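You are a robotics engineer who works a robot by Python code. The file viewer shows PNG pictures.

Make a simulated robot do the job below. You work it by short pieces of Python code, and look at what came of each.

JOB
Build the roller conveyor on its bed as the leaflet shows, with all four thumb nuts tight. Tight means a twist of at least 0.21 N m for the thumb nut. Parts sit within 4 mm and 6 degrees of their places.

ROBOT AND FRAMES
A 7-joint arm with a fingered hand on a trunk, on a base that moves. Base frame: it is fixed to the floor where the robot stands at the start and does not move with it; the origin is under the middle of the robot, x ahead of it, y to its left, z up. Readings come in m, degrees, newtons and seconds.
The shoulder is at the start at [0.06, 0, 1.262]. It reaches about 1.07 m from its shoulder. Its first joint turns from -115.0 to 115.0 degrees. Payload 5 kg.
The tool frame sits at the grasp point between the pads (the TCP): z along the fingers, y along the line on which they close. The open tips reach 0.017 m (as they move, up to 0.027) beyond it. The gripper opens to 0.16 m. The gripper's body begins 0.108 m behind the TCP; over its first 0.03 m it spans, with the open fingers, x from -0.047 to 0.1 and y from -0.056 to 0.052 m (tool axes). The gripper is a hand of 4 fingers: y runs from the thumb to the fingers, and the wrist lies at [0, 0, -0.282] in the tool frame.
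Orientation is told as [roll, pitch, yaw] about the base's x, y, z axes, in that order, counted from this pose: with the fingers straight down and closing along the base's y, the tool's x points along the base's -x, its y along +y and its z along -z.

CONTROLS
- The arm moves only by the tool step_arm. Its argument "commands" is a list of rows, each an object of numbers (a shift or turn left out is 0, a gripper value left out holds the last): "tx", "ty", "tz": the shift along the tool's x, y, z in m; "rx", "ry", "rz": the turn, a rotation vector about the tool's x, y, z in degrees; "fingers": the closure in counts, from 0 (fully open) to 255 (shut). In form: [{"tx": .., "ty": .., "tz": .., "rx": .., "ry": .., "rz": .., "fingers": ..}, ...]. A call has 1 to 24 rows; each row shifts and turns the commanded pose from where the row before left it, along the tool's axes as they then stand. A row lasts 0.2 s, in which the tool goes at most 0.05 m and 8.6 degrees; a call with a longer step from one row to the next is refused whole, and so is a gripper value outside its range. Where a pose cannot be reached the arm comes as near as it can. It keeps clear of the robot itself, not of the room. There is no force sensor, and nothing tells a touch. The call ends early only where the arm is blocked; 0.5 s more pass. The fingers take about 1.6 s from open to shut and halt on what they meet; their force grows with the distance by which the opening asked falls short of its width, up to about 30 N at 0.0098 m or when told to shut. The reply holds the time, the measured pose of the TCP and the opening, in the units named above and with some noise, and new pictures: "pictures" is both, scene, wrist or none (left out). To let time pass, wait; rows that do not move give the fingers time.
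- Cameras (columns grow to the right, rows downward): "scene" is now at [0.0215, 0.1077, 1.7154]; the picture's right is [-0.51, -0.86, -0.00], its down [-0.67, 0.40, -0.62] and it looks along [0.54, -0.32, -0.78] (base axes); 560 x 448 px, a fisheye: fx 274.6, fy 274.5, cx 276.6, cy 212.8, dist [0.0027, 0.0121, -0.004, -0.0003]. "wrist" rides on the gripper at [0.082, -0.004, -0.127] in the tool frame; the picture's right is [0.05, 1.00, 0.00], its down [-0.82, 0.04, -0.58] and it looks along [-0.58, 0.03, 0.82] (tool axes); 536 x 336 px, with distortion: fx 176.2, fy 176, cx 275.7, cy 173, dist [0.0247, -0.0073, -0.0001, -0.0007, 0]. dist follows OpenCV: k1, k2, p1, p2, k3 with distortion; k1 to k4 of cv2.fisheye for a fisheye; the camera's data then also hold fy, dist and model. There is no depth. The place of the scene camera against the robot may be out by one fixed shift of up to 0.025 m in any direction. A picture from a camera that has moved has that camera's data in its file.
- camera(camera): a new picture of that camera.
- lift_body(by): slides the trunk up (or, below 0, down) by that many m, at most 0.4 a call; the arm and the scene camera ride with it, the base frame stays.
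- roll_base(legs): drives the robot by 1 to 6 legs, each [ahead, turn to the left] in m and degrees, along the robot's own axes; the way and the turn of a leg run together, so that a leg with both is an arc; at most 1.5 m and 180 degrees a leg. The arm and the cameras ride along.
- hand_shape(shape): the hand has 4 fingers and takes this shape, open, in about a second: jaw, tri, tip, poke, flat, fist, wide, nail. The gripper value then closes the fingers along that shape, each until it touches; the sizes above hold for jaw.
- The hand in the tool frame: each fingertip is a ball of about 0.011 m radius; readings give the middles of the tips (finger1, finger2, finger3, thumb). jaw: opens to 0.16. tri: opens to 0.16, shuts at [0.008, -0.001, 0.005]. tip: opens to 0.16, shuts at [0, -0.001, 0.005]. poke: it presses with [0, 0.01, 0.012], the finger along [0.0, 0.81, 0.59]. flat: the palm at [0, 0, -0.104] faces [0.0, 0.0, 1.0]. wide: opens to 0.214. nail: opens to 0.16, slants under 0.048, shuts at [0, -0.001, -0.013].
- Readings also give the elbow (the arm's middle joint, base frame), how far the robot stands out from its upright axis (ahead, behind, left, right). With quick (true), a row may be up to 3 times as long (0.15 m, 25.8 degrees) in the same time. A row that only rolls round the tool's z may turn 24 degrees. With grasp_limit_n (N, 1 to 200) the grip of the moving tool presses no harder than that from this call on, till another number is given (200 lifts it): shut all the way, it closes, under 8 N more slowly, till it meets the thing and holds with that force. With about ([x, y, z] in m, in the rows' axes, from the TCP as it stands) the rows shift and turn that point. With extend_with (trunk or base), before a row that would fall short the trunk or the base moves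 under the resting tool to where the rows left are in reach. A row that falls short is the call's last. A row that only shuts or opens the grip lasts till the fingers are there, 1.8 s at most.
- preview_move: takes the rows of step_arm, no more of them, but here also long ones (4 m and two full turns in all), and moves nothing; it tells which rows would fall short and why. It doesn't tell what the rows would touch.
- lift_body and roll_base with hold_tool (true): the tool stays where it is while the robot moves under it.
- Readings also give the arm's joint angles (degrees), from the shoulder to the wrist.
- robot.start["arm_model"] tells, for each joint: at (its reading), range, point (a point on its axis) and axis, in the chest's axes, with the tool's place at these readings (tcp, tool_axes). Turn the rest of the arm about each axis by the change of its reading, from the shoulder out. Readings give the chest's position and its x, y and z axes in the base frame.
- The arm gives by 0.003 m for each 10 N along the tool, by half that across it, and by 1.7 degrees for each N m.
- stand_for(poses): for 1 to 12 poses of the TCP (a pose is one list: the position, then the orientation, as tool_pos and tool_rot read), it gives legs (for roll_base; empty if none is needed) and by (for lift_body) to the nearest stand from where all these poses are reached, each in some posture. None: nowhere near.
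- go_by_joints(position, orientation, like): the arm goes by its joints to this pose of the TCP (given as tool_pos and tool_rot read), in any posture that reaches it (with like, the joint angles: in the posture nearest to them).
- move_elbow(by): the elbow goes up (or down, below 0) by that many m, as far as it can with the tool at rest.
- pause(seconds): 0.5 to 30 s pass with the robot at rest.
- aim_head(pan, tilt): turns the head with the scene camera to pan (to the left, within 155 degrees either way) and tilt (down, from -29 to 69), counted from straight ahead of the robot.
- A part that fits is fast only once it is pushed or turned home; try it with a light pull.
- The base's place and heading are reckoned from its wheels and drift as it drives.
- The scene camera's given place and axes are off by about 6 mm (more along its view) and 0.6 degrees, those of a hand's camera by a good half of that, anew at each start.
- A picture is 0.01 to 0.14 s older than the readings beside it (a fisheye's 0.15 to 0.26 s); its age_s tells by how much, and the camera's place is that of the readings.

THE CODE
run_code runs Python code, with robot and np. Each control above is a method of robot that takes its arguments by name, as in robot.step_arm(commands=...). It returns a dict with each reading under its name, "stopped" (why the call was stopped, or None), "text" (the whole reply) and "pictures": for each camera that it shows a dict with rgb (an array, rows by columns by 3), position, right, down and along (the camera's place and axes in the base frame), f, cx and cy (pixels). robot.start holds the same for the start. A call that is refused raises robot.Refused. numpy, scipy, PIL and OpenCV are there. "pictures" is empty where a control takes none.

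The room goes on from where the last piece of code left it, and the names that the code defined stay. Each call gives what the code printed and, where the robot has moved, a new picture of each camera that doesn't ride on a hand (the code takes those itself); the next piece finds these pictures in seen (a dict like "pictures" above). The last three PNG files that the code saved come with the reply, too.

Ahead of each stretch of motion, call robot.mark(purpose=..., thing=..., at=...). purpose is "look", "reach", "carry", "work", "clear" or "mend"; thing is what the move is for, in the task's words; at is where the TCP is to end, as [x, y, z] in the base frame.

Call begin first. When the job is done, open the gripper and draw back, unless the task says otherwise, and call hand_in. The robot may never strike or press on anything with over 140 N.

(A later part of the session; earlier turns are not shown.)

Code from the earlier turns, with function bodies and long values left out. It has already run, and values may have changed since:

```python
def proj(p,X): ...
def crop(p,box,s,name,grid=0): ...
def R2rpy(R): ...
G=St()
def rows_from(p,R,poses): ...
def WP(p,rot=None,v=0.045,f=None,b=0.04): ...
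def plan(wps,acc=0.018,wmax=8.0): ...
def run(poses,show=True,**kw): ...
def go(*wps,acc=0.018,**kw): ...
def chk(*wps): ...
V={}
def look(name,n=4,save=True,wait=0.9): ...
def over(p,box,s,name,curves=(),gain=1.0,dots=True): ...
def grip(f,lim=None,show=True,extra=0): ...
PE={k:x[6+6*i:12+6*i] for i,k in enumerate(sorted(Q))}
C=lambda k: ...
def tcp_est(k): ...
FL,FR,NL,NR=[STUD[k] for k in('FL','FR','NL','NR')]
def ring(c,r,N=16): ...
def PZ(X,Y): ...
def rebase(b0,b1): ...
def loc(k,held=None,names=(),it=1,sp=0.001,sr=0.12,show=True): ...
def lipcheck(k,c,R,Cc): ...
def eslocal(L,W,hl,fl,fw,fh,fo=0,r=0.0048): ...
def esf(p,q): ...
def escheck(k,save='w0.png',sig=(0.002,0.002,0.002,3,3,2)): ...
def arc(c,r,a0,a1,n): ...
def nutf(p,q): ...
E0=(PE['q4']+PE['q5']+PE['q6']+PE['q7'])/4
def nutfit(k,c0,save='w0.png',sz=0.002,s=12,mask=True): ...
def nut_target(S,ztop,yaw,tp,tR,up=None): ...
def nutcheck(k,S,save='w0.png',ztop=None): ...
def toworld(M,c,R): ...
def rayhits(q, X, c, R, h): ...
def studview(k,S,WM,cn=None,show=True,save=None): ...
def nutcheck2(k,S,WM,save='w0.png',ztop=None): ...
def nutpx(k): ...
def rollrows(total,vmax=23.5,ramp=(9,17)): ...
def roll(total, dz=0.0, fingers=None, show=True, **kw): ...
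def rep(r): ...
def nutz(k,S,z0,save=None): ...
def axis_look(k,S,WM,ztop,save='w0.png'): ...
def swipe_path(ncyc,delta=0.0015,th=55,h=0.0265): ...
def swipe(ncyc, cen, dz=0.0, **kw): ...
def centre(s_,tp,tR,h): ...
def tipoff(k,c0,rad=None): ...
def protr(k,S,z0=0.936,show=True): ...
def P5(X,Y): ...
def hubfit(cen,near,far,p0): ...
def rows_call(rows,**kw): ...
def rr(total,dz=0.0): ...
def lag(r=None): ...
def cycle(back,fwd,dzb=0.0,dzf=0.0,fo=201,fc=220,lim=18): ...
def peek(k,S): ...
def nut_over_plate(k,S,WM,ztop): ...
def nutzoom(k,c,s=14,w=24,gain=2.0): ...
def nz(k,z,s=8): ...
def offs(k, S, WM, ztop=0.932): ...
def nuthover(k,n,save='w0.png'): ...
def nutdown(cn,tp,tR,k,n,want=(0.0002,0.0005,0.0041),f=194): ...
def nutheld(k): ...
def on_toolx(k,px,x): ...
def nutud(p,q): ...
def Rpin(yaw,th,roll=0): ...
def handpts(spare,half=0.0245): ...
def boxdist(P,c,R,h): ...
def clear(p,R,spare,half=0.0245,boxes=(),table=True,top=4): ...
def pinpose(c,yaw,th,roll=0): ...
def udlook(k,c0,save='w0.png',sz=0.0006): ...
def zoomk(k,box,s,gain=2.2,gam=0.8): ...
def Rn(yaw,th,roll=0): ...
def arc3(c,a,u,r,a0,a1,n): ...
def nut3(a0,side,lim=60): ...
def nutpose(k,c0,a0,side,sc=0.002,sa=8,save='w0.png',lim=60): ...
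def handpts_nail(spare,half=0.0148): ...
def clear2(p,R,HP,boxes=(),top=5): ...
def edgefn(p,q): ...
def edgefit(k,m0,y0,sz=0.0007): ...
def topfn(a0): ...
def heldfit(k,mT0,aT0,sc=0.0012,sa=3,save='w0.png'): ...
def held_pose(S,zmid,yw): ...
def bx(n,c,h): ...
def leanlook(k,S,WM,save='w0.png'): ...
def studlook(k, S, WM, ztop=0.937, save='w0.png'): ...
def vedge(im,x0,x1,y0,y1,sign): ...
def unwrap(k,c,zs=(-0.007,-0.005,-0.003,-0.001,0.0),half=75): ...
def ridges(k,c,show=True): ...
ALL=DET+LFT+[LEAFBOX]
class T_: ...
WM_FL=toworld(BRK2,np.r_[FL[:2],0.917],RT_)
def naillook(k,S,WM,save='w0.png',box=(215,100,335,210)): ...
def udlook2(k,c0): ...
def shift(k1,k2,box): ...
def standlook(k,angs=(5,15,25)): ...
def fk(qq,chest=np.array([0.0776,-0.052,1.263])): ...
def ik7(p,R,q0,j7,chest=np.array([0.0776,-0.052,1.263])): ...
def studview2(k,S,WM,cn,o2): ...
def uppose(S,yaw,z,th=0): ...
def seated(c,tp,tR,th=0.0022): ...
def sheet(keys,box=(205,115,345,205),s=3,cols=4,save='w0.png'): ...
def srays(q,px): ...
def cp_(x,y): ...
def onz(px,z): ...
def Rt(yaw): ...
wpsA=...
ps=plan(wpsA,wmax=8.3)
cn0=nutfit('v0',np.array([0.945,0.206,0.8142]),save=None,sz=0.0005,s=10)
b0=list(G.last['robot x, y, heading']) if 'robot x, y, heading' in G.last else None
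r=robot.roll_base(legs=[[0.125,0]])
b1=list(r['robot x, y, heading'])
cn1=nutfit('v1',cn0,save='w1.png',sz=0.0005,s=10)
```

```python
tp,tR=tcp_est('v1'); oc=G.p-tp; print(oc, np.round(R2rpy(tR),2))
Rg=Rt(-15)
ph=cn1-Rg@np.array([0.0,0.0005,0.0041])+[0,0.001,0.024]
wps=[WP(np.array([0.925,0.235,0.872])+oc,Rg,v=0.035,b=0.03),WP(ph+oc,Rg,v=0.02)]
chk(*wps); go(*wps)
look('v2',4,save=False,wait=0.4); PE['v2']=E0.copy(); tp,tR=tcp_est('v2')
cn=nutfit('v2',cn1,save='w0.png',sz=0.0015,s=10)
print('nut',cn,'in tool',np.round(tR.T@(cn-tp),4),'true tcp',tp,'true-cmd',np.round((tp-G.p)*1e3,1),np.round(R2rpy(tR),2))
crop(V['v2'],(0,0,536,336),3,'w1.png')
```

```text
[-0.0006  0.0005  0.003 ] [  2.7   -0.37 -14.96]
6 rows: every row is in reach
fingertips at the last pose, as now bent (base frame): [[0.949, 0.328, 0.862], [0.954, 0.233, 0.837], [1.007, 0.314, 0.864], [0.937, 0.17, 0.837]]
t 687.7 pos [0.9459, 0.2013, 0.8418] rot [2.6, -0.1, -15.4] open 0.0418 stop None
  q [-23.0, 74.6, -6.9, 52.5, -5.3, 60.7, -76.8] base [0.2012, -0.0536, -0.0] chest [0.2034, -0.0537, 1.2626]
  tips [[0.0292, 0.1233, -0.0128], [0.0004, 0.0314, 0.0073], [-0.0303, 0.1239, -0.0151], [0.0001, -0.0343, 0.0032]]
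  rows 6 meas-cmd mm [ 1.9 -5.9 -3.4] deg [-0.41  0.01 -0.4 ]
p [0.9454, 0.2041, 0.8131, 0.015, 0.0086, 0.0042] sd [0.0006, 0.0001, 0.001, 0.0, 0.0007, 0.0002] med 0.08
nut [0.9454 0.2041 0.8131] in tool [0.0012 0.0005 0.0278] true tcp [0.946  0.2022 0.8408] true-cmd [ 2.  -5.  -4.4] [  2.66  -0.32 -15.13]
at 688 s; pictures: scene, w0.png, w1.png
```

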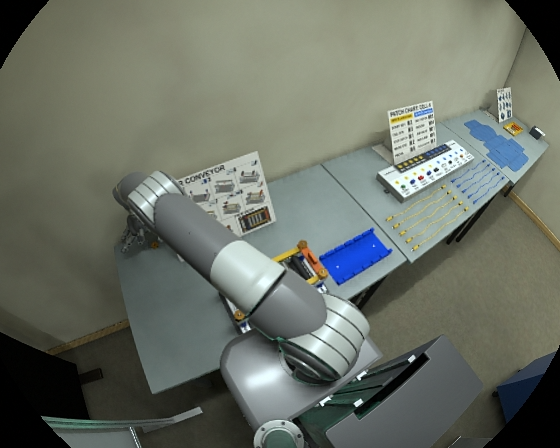

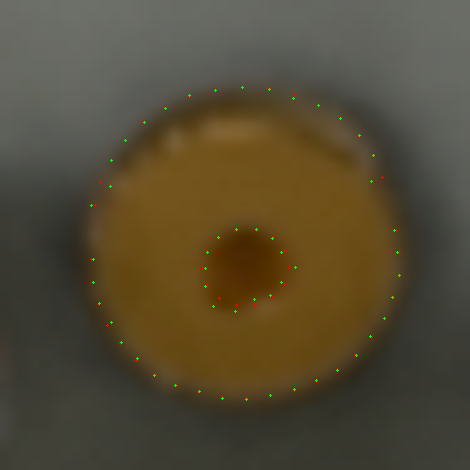

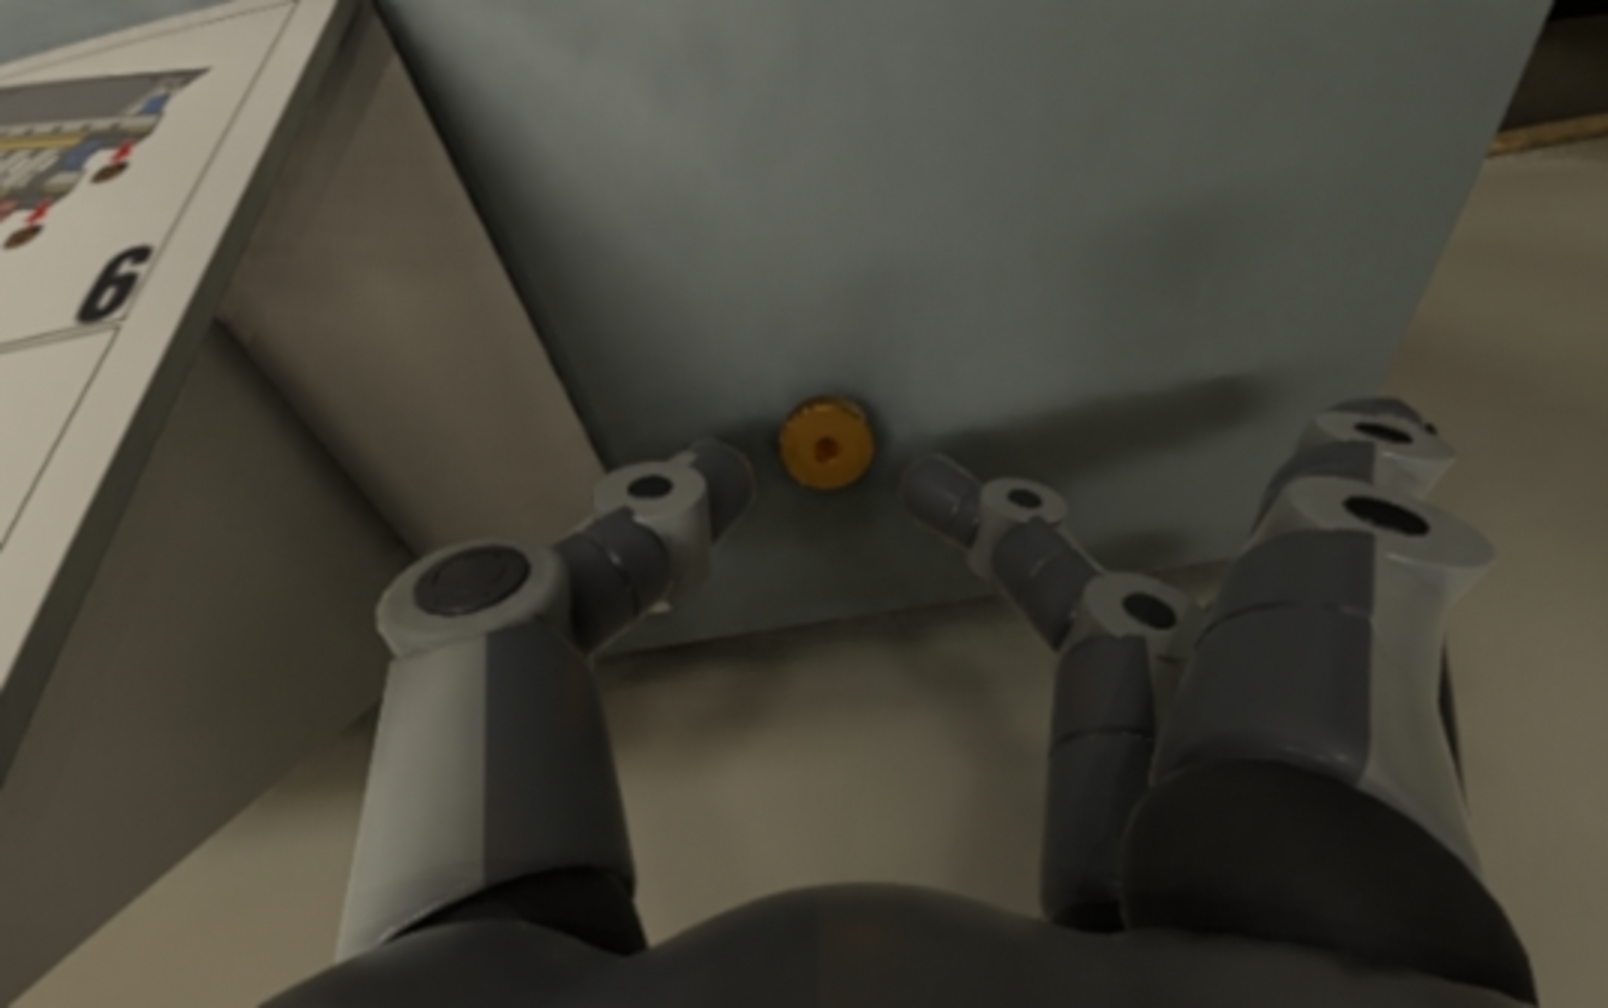

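```python
cn[2]=0.8137
d=cn-(tp+tR@np.array([0.0003,0.0005,0.0095]))
go(WP(G.p+[d[0],d[1],d[2]*0.6],None,v=0.012,f=194,b=0.005),WP(G.p+d,None,v=0.005,f=194))
look('v3',6,save=False,wait=0.3); PE['v3']=E0.copy(); tp,tR=tcp_est('v3')
c2=nutfit('v3',cn,save='w0.png',sz=0.0015,s=10,mask=False)
print('nut',c2,'in tool',np.round(tR.T@(c2-tp),4),'true tcp',tp,'true-cmd',np.round((tp-G.p)*1e3,1),np.round(R2rpy(tR),2))
sheet(['r2','v3'],box=(225,125,325,195),s=8,cols=2,save='w1.png')
```

```text
t 688.7 pos [0.9453, 0.2031, 0.8263] rot [2.6, -0.1, -15.4] open 0.0387 stop None
  q [-23.0, 76.5, -6.7, 51.2, -5.1, 59.8, -76.3] base [0.2013, -0.0536, -0.0] chest [0.2035, -0.0538, 1.2626]
  tips [[0.0295, 0.1223, -0.0119], [0.0002, 0.0292, 0.0055], [-0.0299, 0.1194, -0.01], [-0.0006, -0.0319, 0.0038]]
  rows 3 meas-cmd mm [ 1.9 -5.  -1.2] deg [-0.41  0.01 -0.4 ]
p [0.9449, 0.2054, 0.8139, 0.015, 0.0086, 0.0043] sd [0.0006, 0.0001, 0.0009, 0.0, 0.0006, 0.0002] med 0.13
nut [0.9449 0.2054 0.8139] in tool [0.0002 0.0002 0.0103] true tcp [0.9448 0.2048 0.8242] true-cmd [ 1.4 -3.4 -3.4] [  2.64  -0.3  -15.02]
at 689 s; pictures: scene, w0.png, w1.png
```

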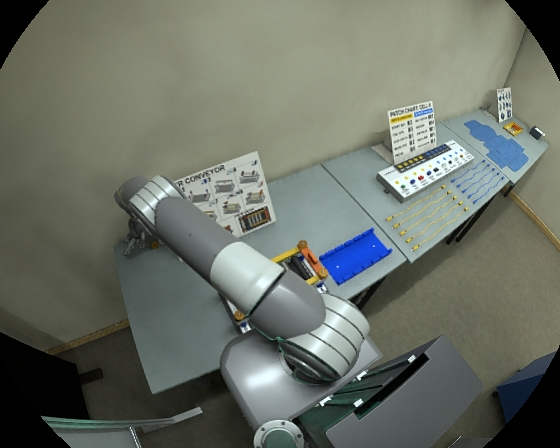

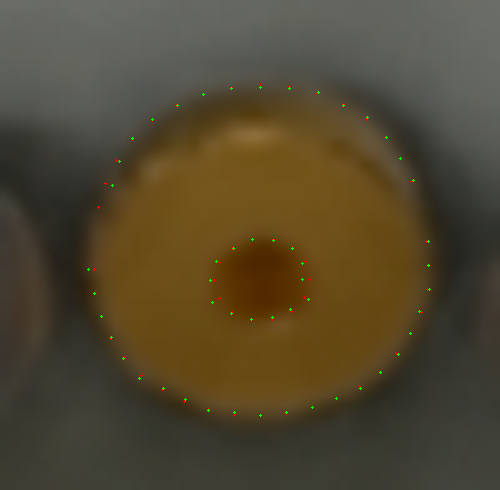

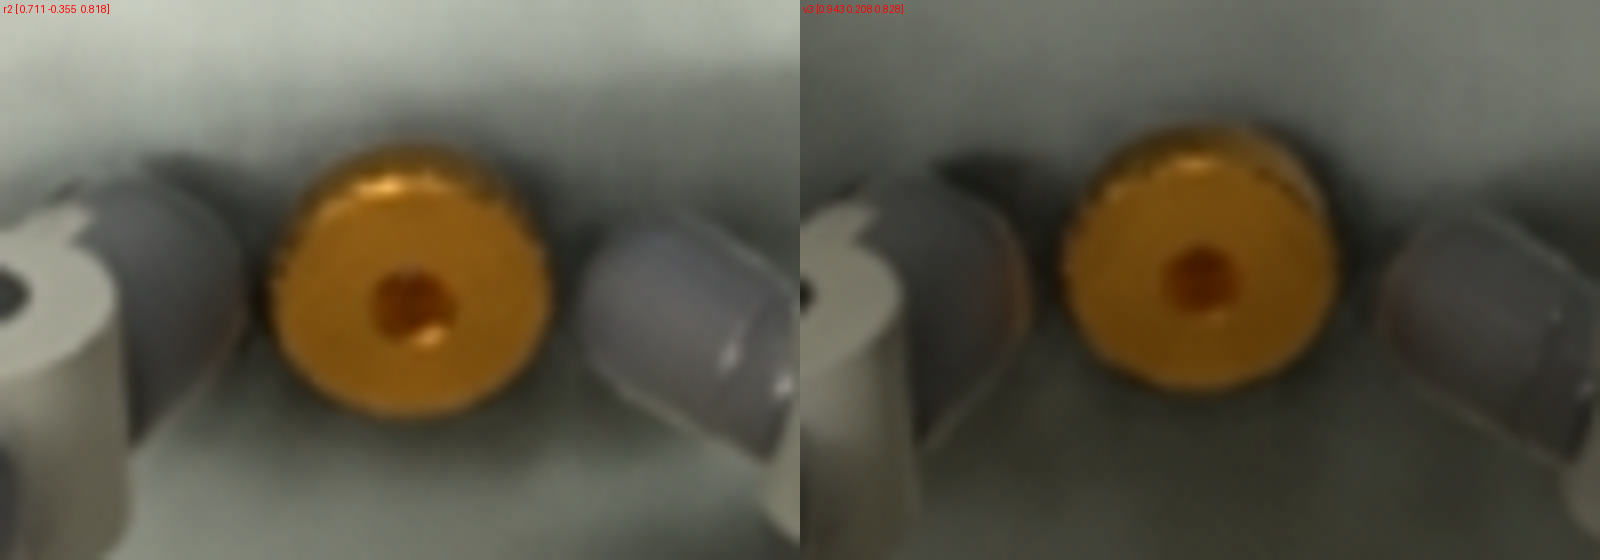

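```python
go(WP(G.p+[0.0001,-0.0003,-0.0092],None,v=0.004,f=197),acc=0.006)
look('v4',6,save=False,wait=0.3); PE['v4']=E0.copy(); tp,tR=tcp_est('v4')
c2=nutfit('v4',c2,save='w0.png',sz=0.0005,s=10,mask=False)
print('nut',c2,'in tool',np.round(tR.T@(c2-tp),4),'true tcp',tp,'true-cmd',np.round((tp-G.p)*1e3,1),np.round(R2rpy(tR),2))
sheet(['r2','v4'],box=(225,125,325,195),s=8,cols=2,save='w1.png')
```

```text
t 689.8 pos [0.9434, 0.2031, 0.8203] rot [2.3, -0.3, -15.3] open 0.036 stop None
  q [-23.1, 77.6, -6.9, 50.0, -5.4, 60.2, -76.0] base [0.2012, -0.0536, -0.1] chest [0.2024, -0.0532, 1.2621]
  tips [[0.03, 0.1195, -0.0104], [-0.0006, 0.0289, 0.007], [-0.0296, 0.1249, -0.0152], [0.0001, -0.031, 0.0041]]
  rows 3 meas-cmd mm [-0.1 -4.7  2. ] deg [-0.75 -0.11 -0.3 ]
p [0.9453, 0.2064, 0.8138, 0.015, 0.0087, 0.0042] sd [0.0004, 0.0001, 0.0005, 0.0, 0.0005, 0.0002] med 0.13
nut [0.9453 0.2064 0.8138] in tool [0.0005 0.0008 0.0042] true tcp [0.9455 0.2053 0.818 ] true-cmd [ 2.  -2.5 -0.3] [  2.41  -0.35 -15.13]
at 690 s; pictures: scene, w0.png, w1.png
```

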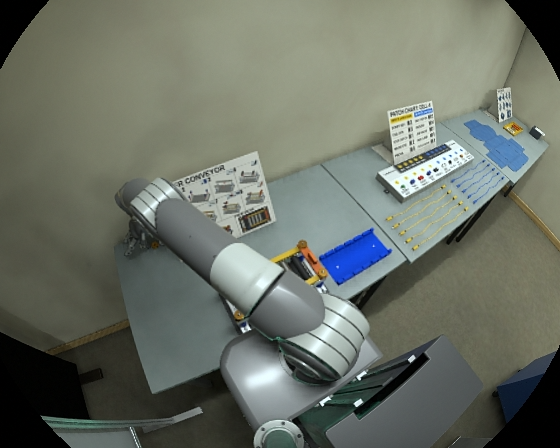

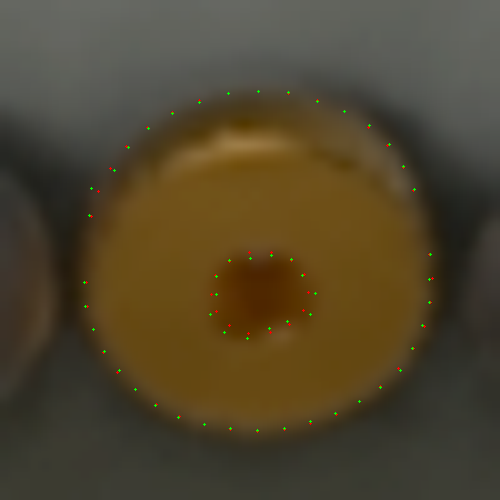

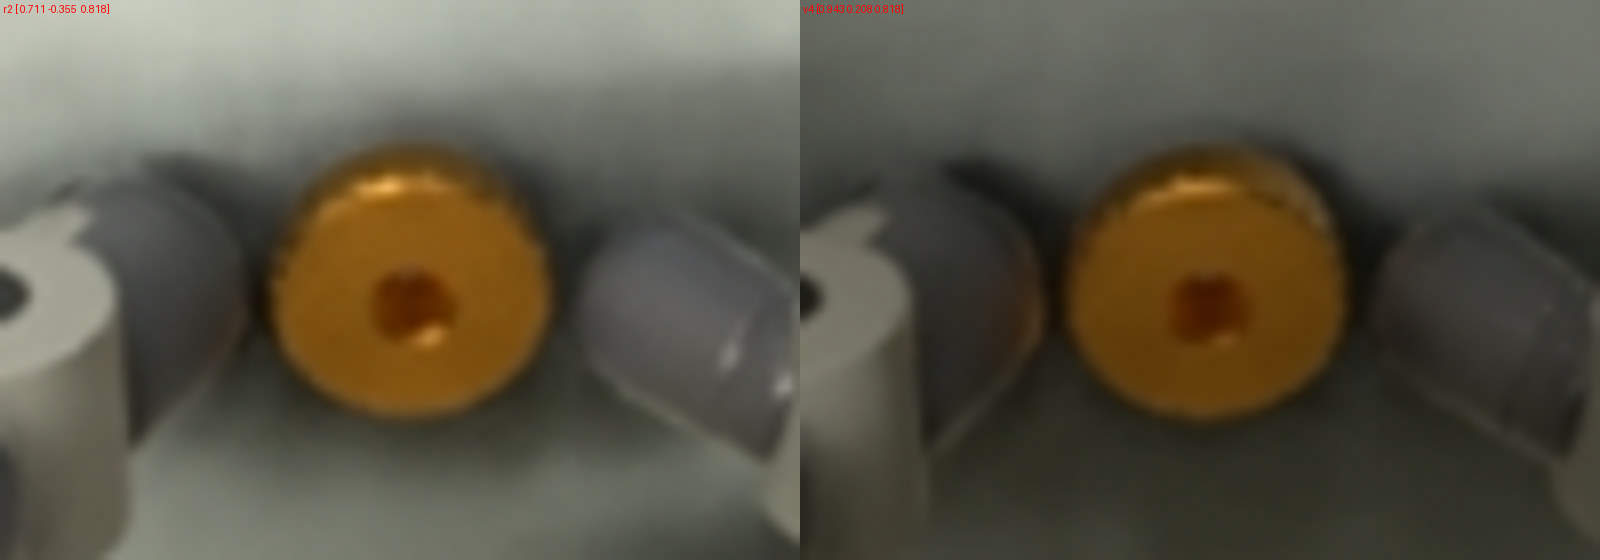

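```python
grip(255,25,extra=4)
robot.mark(purpose='carry',thing='thumb nut',at=[0.602,0.027,0.945])
go(WP(G.p+[0,0,0.018],None,v=0.006),acc=0.004)
look('v5',6,save=False,wait=0.2); PE['v5']=E0.copy(); tp,tR=tcp_est('v5')
c2=nutfit('v5',tp+tR@np.array([0,0.0008,0.0055]),save='w0.png',sz=0.003,s=10,mask=False)
print('in tool',np.round(tR.T@(c2-tp),4),'true tcp',tp,'true-cmd',np.round((tp-G.p)*1e3,1),np.round(R2rpy(tR),2))
sheet(['r4','v5'],box=(225,125,325,195),s=8,cols=2,save='w1.png')
```

```text
t 692.1 pos [0.9453, 0.2009, 0.819] rot [2.2, -0.3, -15.3] open 0.0265 stop None
  q [-23.1, 77.7, -6.9, 50.0, -5.5, 60.2, -76.1] base [0.2012, -0.0536, -0.0] chest [0.2025, -0.0534, 1.262]
  tips [[0.03, 0.0977, 0.0032], [0.0002, 0.019, 0.0052], [-0.03, 0.0965, 0.0044], [-0.0009, -0.026, 0.0028]]
t 693.3 pos [0.9457, 0.2023, 0.8333] rot [2.6, -0.1, -15.3] open 0.0265 stop None
  q [-23.0, 75.6, -6.6, 51.8, -5.4, 60.3, -76.4] base [0.2012, -0.0536, -0.0] chest [0.2033, -0.0532, 1.2628]
  tips [[0.0297, 0.0952, 0.0041], [0.0002, 0.019, 0.0052], [-0.0309, 0.0949, 0.0047], [-0.0009, -0.026, 0.0028]]
  rows 4 meas-cmd mm [ 2.2 -5.5 -3. ] deg [-0.41  0.01 -0.3 ]
p [0.945, 0.205, 0.8281, 0.015, 0.0093, 0.0044] sd [0.001, 0.0002, 0.0014, 0.0, 0.0007, 0.0002] med 0.14
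in tool [-0.0005 -0.0009  0.0049] true tcp [0.9447 0.2058 0.8331] true-cmd [ 1.2 -2.  -3.3] [  2.75  -0.21 -15.14]
at 693 s; pictures: scene, w0.png, w1.png
```

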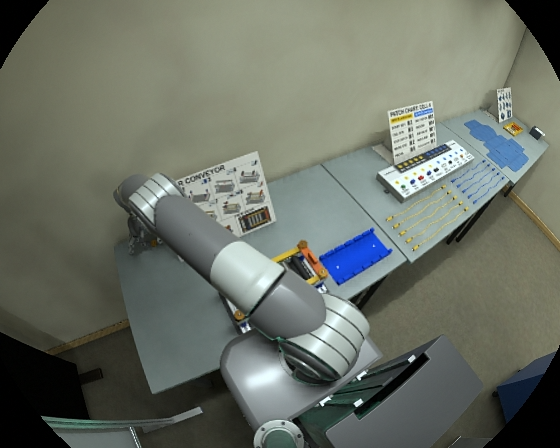

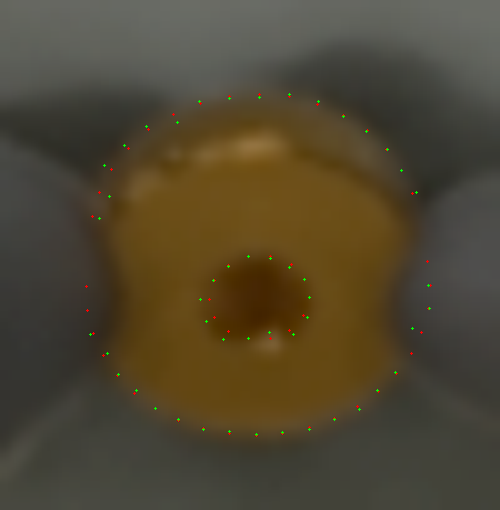

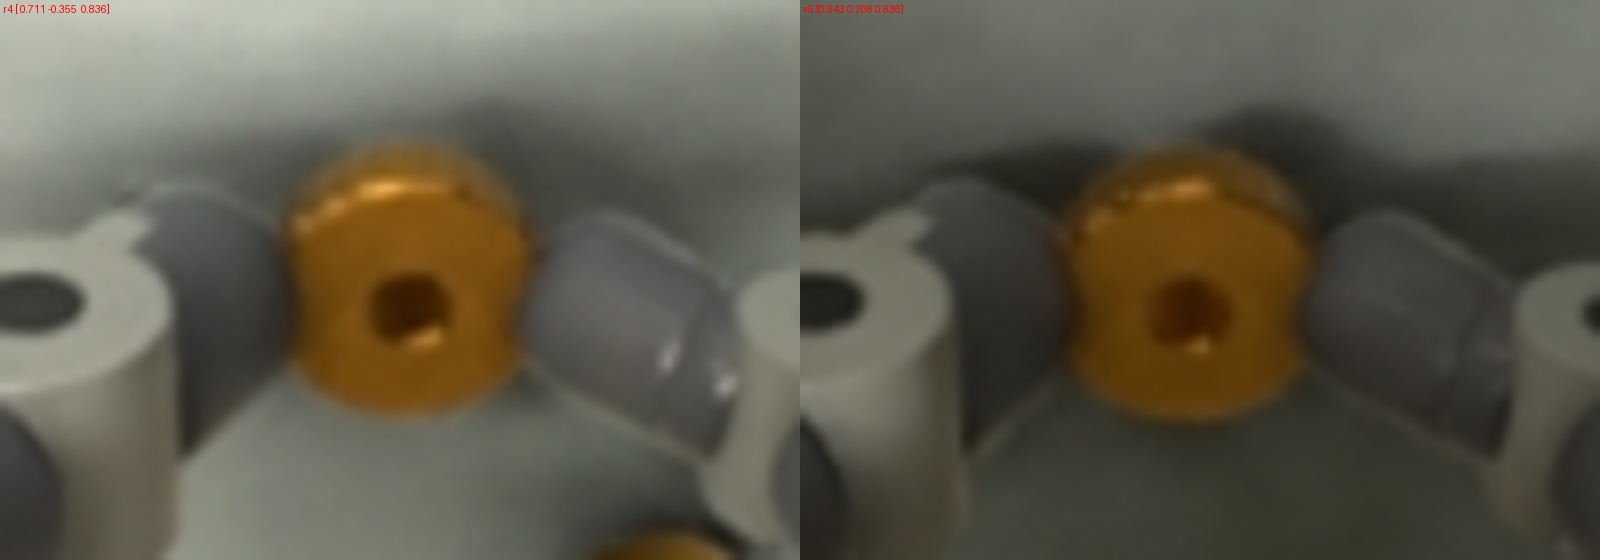

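```python
wps=[WP([0.918,0.24,0.836],Rt(-17),v=0.014,b=0.02),WP([0.80,0.235,0.836],Rt(-28),v=0.02,b=0.04),WP([0.715,0.165,0.842],Rt(-45),v=0.02)]
ps=plan(wps,acc=0.005,wmax=6.5)
for p,R,f in ps[::2]: print(np.round(p,3),np.round(R2rpy(R)[2]),clear2(p,R,handpts(1,0.0245),ALL[-3:],top=3)[1:], clear2(p,R,handpts(1,0.0245),[b for b in ALL if b[0]=='leaf'],top=30)and [x for x in clear2(p,R,handpts(1,0.0245),ALL,top=60) if not x[0].startswith('table')][:1])
print(robot.preview_move(commands=rows_from(G.p,G.R,ps))['text'])
```

```text
[0.939 0.213 0.836] -15.0 [('leaf-wrist', 9.3), ('leaf-th', 11.9)] [('leaf-th2', 7.4)]
[0.923 0.232 0.836] -17.0 [('table-ftip', 19.8), ('leaf-th2', 20.5)] [('leaf-th2', 20.5)]
[0.891 0.239 0.836] -20.0 [('table-ftip', 19.7), ('table-sptip', 25.0)] [('leaf-th2', 27.2)]
[0.851 0.237 0.836] -23.0 [('table-ftip', 19.7), ('table-sptip', 25.0)] [('leaf-th2', 30.6)]
[0.812 0.232 0.836] -27.0 [('table-ftip', 20.0), ('table-sptip', 25.3)] [('leaf-th2', 52.1)]
[0.778 0.217 0.838] -32.0 [('table-ftip', 21.3), ('table-sptip', 26.6)] [('leaf-th', 64.2)]
[0.749 0.193 0.84 ] -38.0 [('table-ftip', 23.3), ('table-sptip', 28.6)] [('leaf-thtip', 74.3)]
[0.725 0.173 0.841] -43.0 [('table-ftip', 25.0), ('table-sptip', 30.3)] [('leaf-sp', 73.9)]
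[0.715 0.165 0.842] -45.0 [('table-ftip', 25.7), ('table-sptip', 31.0)] [('leaf-sp', 66.5)]
every row is in reach
fingertips at the last pose, as now bent (base frame): [[0.763, 0.25, 0.839], [0.73, 0.175, 0.836], [0.805, 0.207, 0.84], [0.698, 0.143, 0.836]]
at 693 s; pictures: scene
```

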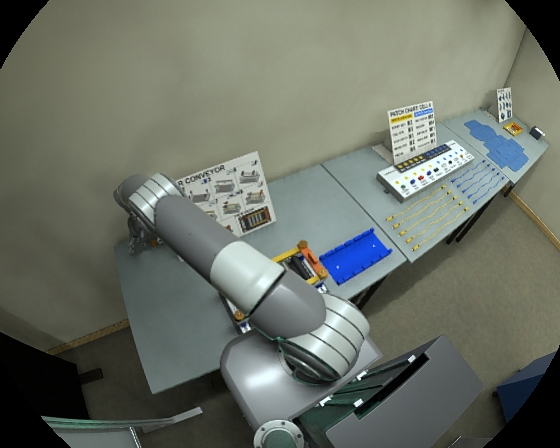

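```python
r=run(ps)
look('v6',6,save=False,wait=0.1); PE['v6']=E0.copy(); tp,tR=tcp_est('v6')
c2=nutfit('v6',tp+tR@np.array([0,-0.0008,0.005]),save='w0.png',sz=0.003,s=10,mask=False)
print('in tool',np.round(tR.T@(c2-tp),4),'true tcp',tp,'true-cmd',np.round((tp-G.p)*1e3,1),np.round(R2rpy(tR),2))
sheet(['v5','v6'],box=(225,125,325,195),s=8,cols=2,save='w1.png')
crop(V['v6'],(0,0,536,336),3,'w2.png')
```

```text
t 697.1 pos [0.7157, 0.1608, 0.8402] rot [2.6, 0.0, -45.3] open 0.0265 stop None
  q [-31.6, 50.5, -7.6, 110.4, 16.7, 20.9, -44.1] base [0.2012, -0.0536, -0.0] chest [0.202, -0.0531, 1.2614]
  tips [[0.0307, 0.0952, 0.0049], [0.0002, 0.019, 0.0052], [-0.0309, 0.0949, 0.0047], [-0.0009, -0.026, 0.0028]]
  rows 17 meas-cmd mm [ 0.7 -4.2 -1.8] deg [-0.28  0.28 -0.3 ]
p [0.716, 0.1622, 0.8316, 0.015, 0.0093, 0.0044] sd [0.0007, 0.0005, 0.0012, 0.0, 0.0007, 0.0001] med 0.09
in tool [-0.0012 -0.0011  0.0061] true tcp [0.7157 0.1636 0.8378] true-cmd [ 0.7 -1.4 -4.2] [  2.74  -0.08 -45.13]
at 697 s; pictures: scene, w0.png, w1.png, w2.png
```

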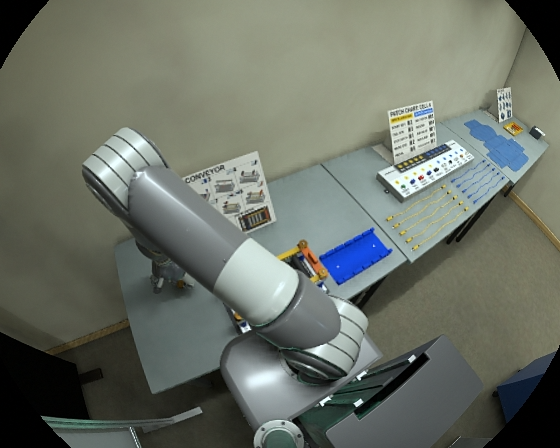

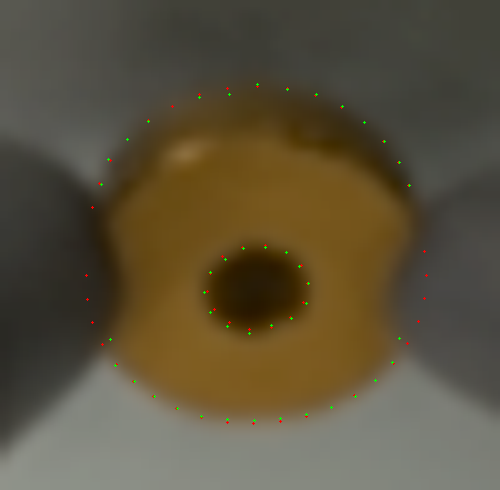

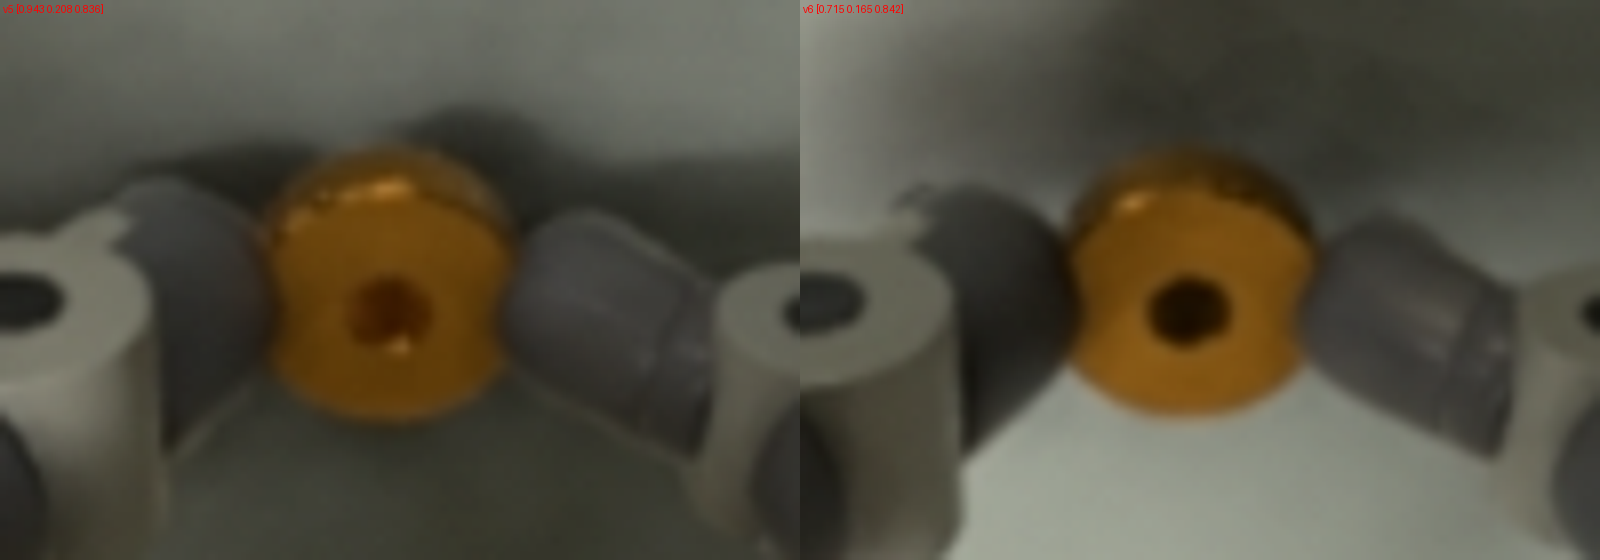

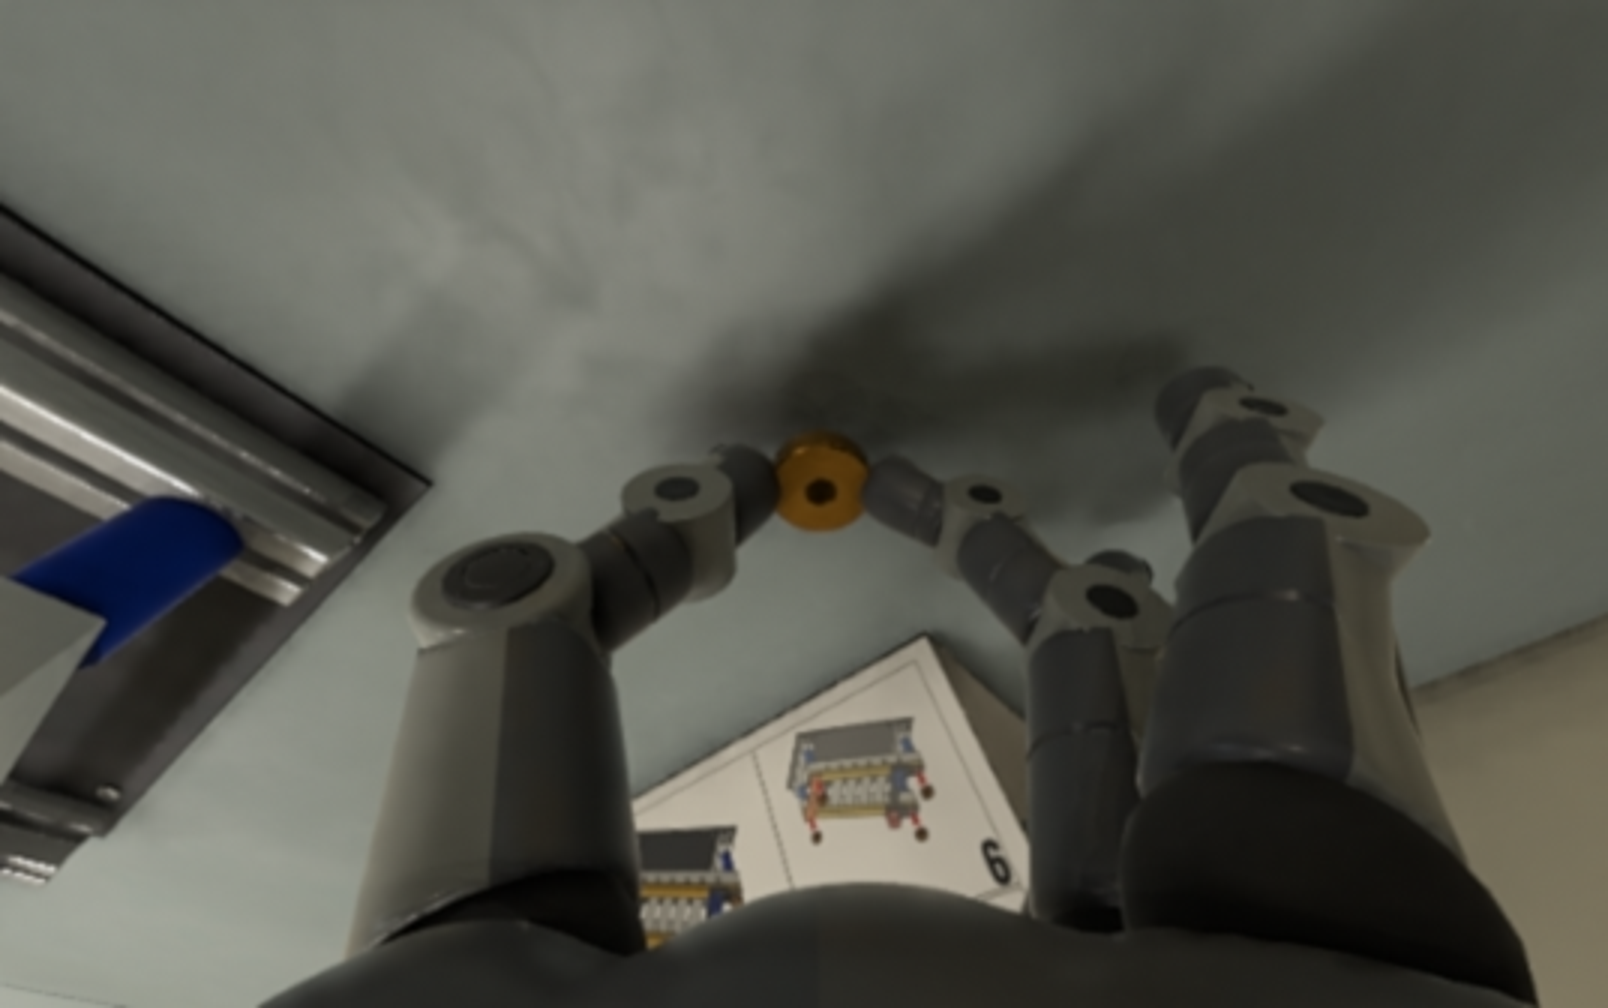

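```python
INn=np.array([-0.0008,-0.001,0.0055])
Rf=Rt(-62); oc=np.array([-0.0005,0.0012,0.0035])
pf=np.r_[FL[:2]+[0.001,0.0],0.9825]-Rf@INn+oc
wps=[WP([0.675,0.115,0.935],Rt(-52),v=0.02,b=0.04),WP(pf+[0.025,0.03,0.004],Rt(-60),v=0.018,b=0.025),WP(pf,Rf,v=0.012)]
ps=plan(wps,acc=0.005,wmax=6.5)
for p,R,f in ps[::2]: print(np.round(p,3),np.round(R2rpy(R)[2]),[x for x in clear2(p,R,handpts(1,0.0245),ALL,top=60) if not x[0].startswith('table')][:2])
t_=robot.preview_move(commands=rows_from(G.p,G.R,ps))['text']; print(t_)
if t_.startswith('every row'):
    r=run(ps)
    look('v7',6,save=False,wait=0.2); PE['v7']=E0.copy(); tp,tR=tcp_est('v7')
    loc('v7',(tp+tR@(INn+[0,0,0.005]),np.eye(3),np.array([0.016,0.016,0.010])),it=3,sp=0.003,sr=0.3); tp,tR=tcp_est('v7')
    c2=nutfit('v7',tp+tR@INn,save='w0.png',sz=0.002,s=10,mask=False)
    print('in tool',np.round(tR.T@(c2-tp),4),'true tcp',tp,'true-cmd',np.round((tp-G.p)*1e3,1),np.round(R2rpy(tR),2))
    s_=studview('v7',FL,WM_FL,c2,show=True,save='w2.png')
    q=C('v7'); over(V['v7'],(215,105,335,225),9,'w1.png',[(proj(q,ring(s_+[0,0,0.019],0.003)[:,:3]),(0,255,0)),(proj(q,ring(s_-[0,0,0.001],0.004)[:,:3]),(0,128,255)),(proj(q,ring(np.r_[FL[:2],0.937],0.003)[:,:3]),(255,255,0))],gain=1.5)
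```

```text
[0.713 0.162 0.847] -45.0 [('leaf-sp', 65.5), ('leaf-sptip', 68.1)]
[0.704 0.151 0.869] -47.0 [('barF-th2', 59.3), ('plF-th2', 60.8)]
[0.69  0.134 0.9  ] -49.0 [('plF-th2', 48.9), ('barF-th2', 49.4)]
[0.675 0.116 0.93 ] -52.0 [('studFL-th2', 46.8), ('studFL-th', 49.9)]
[0.659 0.097 0.955] -55.0 [('studFL-th', 45.4), ('plF-thtip', 47.9)]
[0.642 0.076 0.977] -58.0 [('studFL-thtip', 38.8), ('studFL-th', 46.2)]
[0.625 0.057 0.991] -60.0 [('studFL-thtip', 40.3), ('studFL-th', 56.1)]
[0.611 0.039 0.993] -61.0 [('studFL-thtip', 40.8), ('blockF-thtip', 48.0)]
[0.602 0.029 0.992] -62.0 [('blockF-thtip', 41.4), ('studFL-thtip', 42.0)]
every row is in reach
fingertips at the last pose, as now bent (base frame): [[0.673, 0.098, 0.99], [0.62, 0.036, 0.986], [0.701, 0.045, 0.99], [0.58, 0.015, 0.986]]
t 700.9 pos [0.6026, 0.0268, 0.9907] rot [2.9, -0.2, -62.4] open 0.0264 stop None
  q [-33.2, 18.2, -21.4, 140.9, 14.7, 23.8, -40.2] base [0.2012, -0.0536, -0.0] chest [0.2021, -0.0526, 1.2625]
  tips [[0.0307, 0.0952, 0.0049], [0.0002, 0.019, 0.0052], [-0.0309, 0.0949, 0.0047], [-0.0009, -0.026, 0.0028]]
  rows 17 meas-cmd mm [ 0.1 -2.2 -0.8] deg [-0.22 -0.   -0.4 ]
v7 located [] 22 edges 0 mm [-0.61  2.78  0.35] deg [-0.1   0.01  0.06] res [] 0.15
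p [0.6024, 0.0279, 0.9832, 0.015, 0.0096, 0.0045] sd [0.0005, 0.0007, 0.0011, 0.0, 0.0006, 0.0001] med 0.15
in tool [-0.0013 -0.0011  0.006 ] true tcp [0.6025 0.0295 0.9892] true-cmd [ 0.1  0.5 -2.3] [  2.91  -0.3  -62.39]
['v7'] c [0.6027 0.0292 0.9181] dmm [1.01 2.41 0.1 ] ddeg [ 0.   -0.03 -0.18] sd [0.23 0.4  0.65] [0.15 0.15 0.19] n 40 med px 0.15
at 701 s; pictures: scene, w0.png, w2.png, w1.png
```

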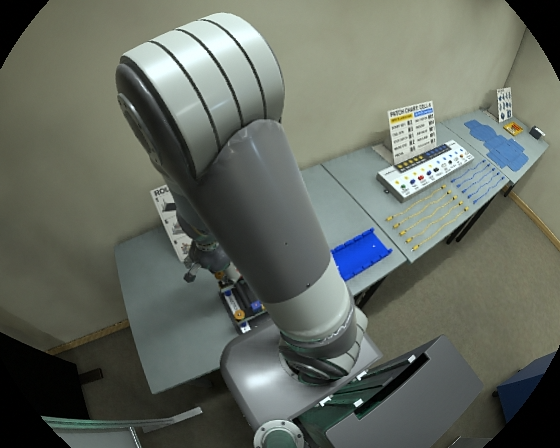

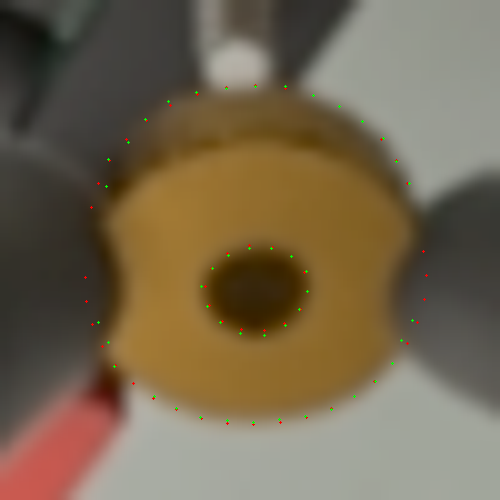

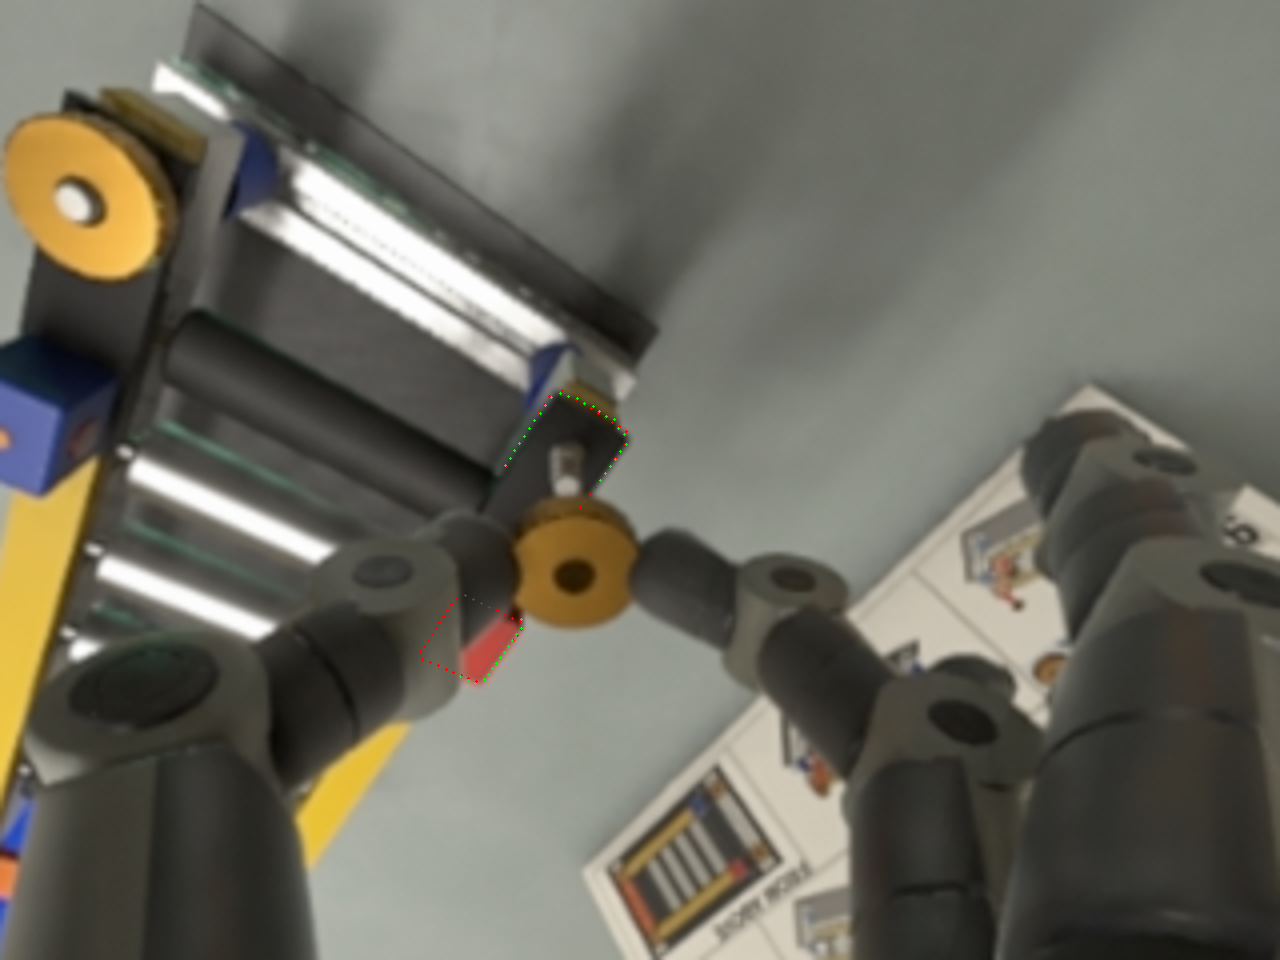

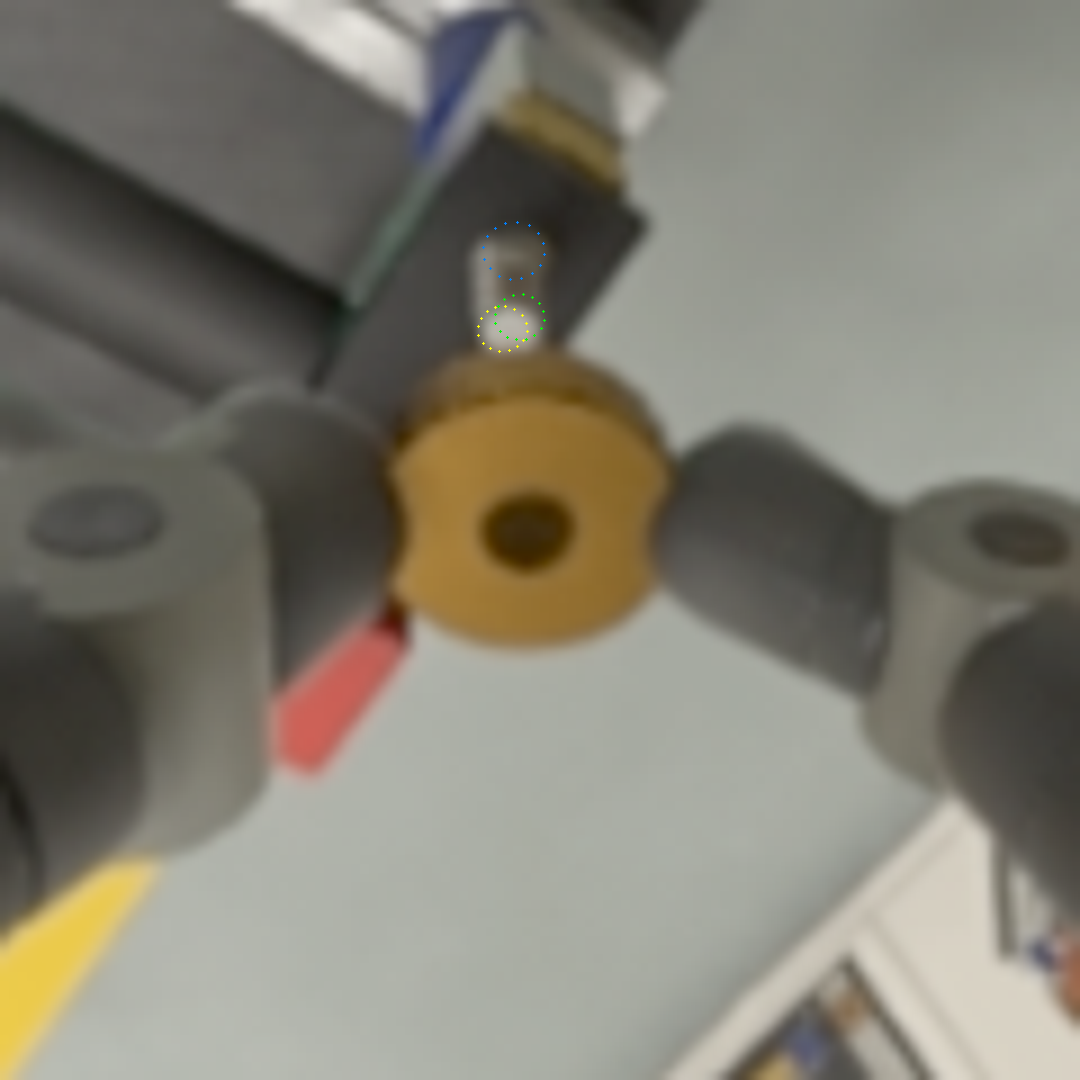

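```python
q=C('v7'); px=np.array([215+510/9-0.5,105+328/9-0.5])
from scipy.optimize import least_squares
sol=least_squares(lambda xy: proj(q,np.array([[xy[0],xy[1],0.937]]))[0]-px,FL[:2]); stip=np.r_[sol.x,0.937]
SOFF=stip[:2]-s_[:2]; print('stud tip',stip,'SOFF',SOFF)
aT=tR.T@np.array([0,0,-1.0]); INn=np.array([-0.0010,-0.0011,0.0056]); mT=INn+0.0045*aT
top=tp+tR@INn; bot=top-[0,0,0.014]; d=stip+[0,0,0.003]-bot; print(np.round(d*1e3,1))
go(WP(G.p+[d[0],d[1],d[2]*0.6],None,v=0.01,b=0.005),WP(G.p+d,None,v=0.006),acc=0.005)
bot,s_,tp,tR=naillook('v8',FL,WM_FL)
print('bottom - stud',np.round((bot-np.r_[s_[:2]+SOFF,s_[2]+0.019])*1e3,1))
```

```text
stud tip [0.6023 0.0274 0.937 ] SOFF [-0.0004 -0.0018]
[  0.   -0.8 -29.6]
t 702.2 pos [0.6032, 0.0261, 0.9602] rot [2.8, -0.3, -62.5] open 0.0264 stop None
  q [-28.2, 23.0, -16.0, 140.7, 20.8, 18.2, -43.3] base [0.2012, -0.0536, -0.0] chest [0.2021, -0.0526, 1.2625]
  tips [[0.0307, 0.0952, 0.0049], [0.0002, 0.019, 0.0052], [-0.0309, 0.0949, 0.0047], [-0.0009, -0.026, 0.0028]]
  rows 5 meas-cmd mm [ 0.7 -2.1 -1.8] deg [-0.36  0.04 -0.5 ]
v8 located [] 19 edges 0 mm [-0.6   2.05 -0.93] deg [ 0.03 -0.08  0.24] res [] 0.17
p [0.6023, 0.0271, 0.9536, 0.015, 0.0101, 0.0045] sd [0.0002, 0.0003, 0.0005, 0.0, 0.0005, 0.0001] med 0.16
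['v8'] c [0.6028 0.0274 0.9179] dmm [ 1.11  0.63 -0.14] ddeg [ 0.05 -0.03 -0.19] sd [0.2  0.41 0.49] [0.15 0.15 0.19] n 41 med px 0.14
  top in tool [-0.9 -1.2  5.6] bottom-tip: local [-0.5 -0.3  2.7] map [0.6 0.4 2.6] true-cmd [ 0.1  0.2 -2.8] tilt [ 2.8 -0.3]
bottom - stud [-0.1  1.5  2.7]
at 702 s; pictures: scene, w2.png, w0.png
```

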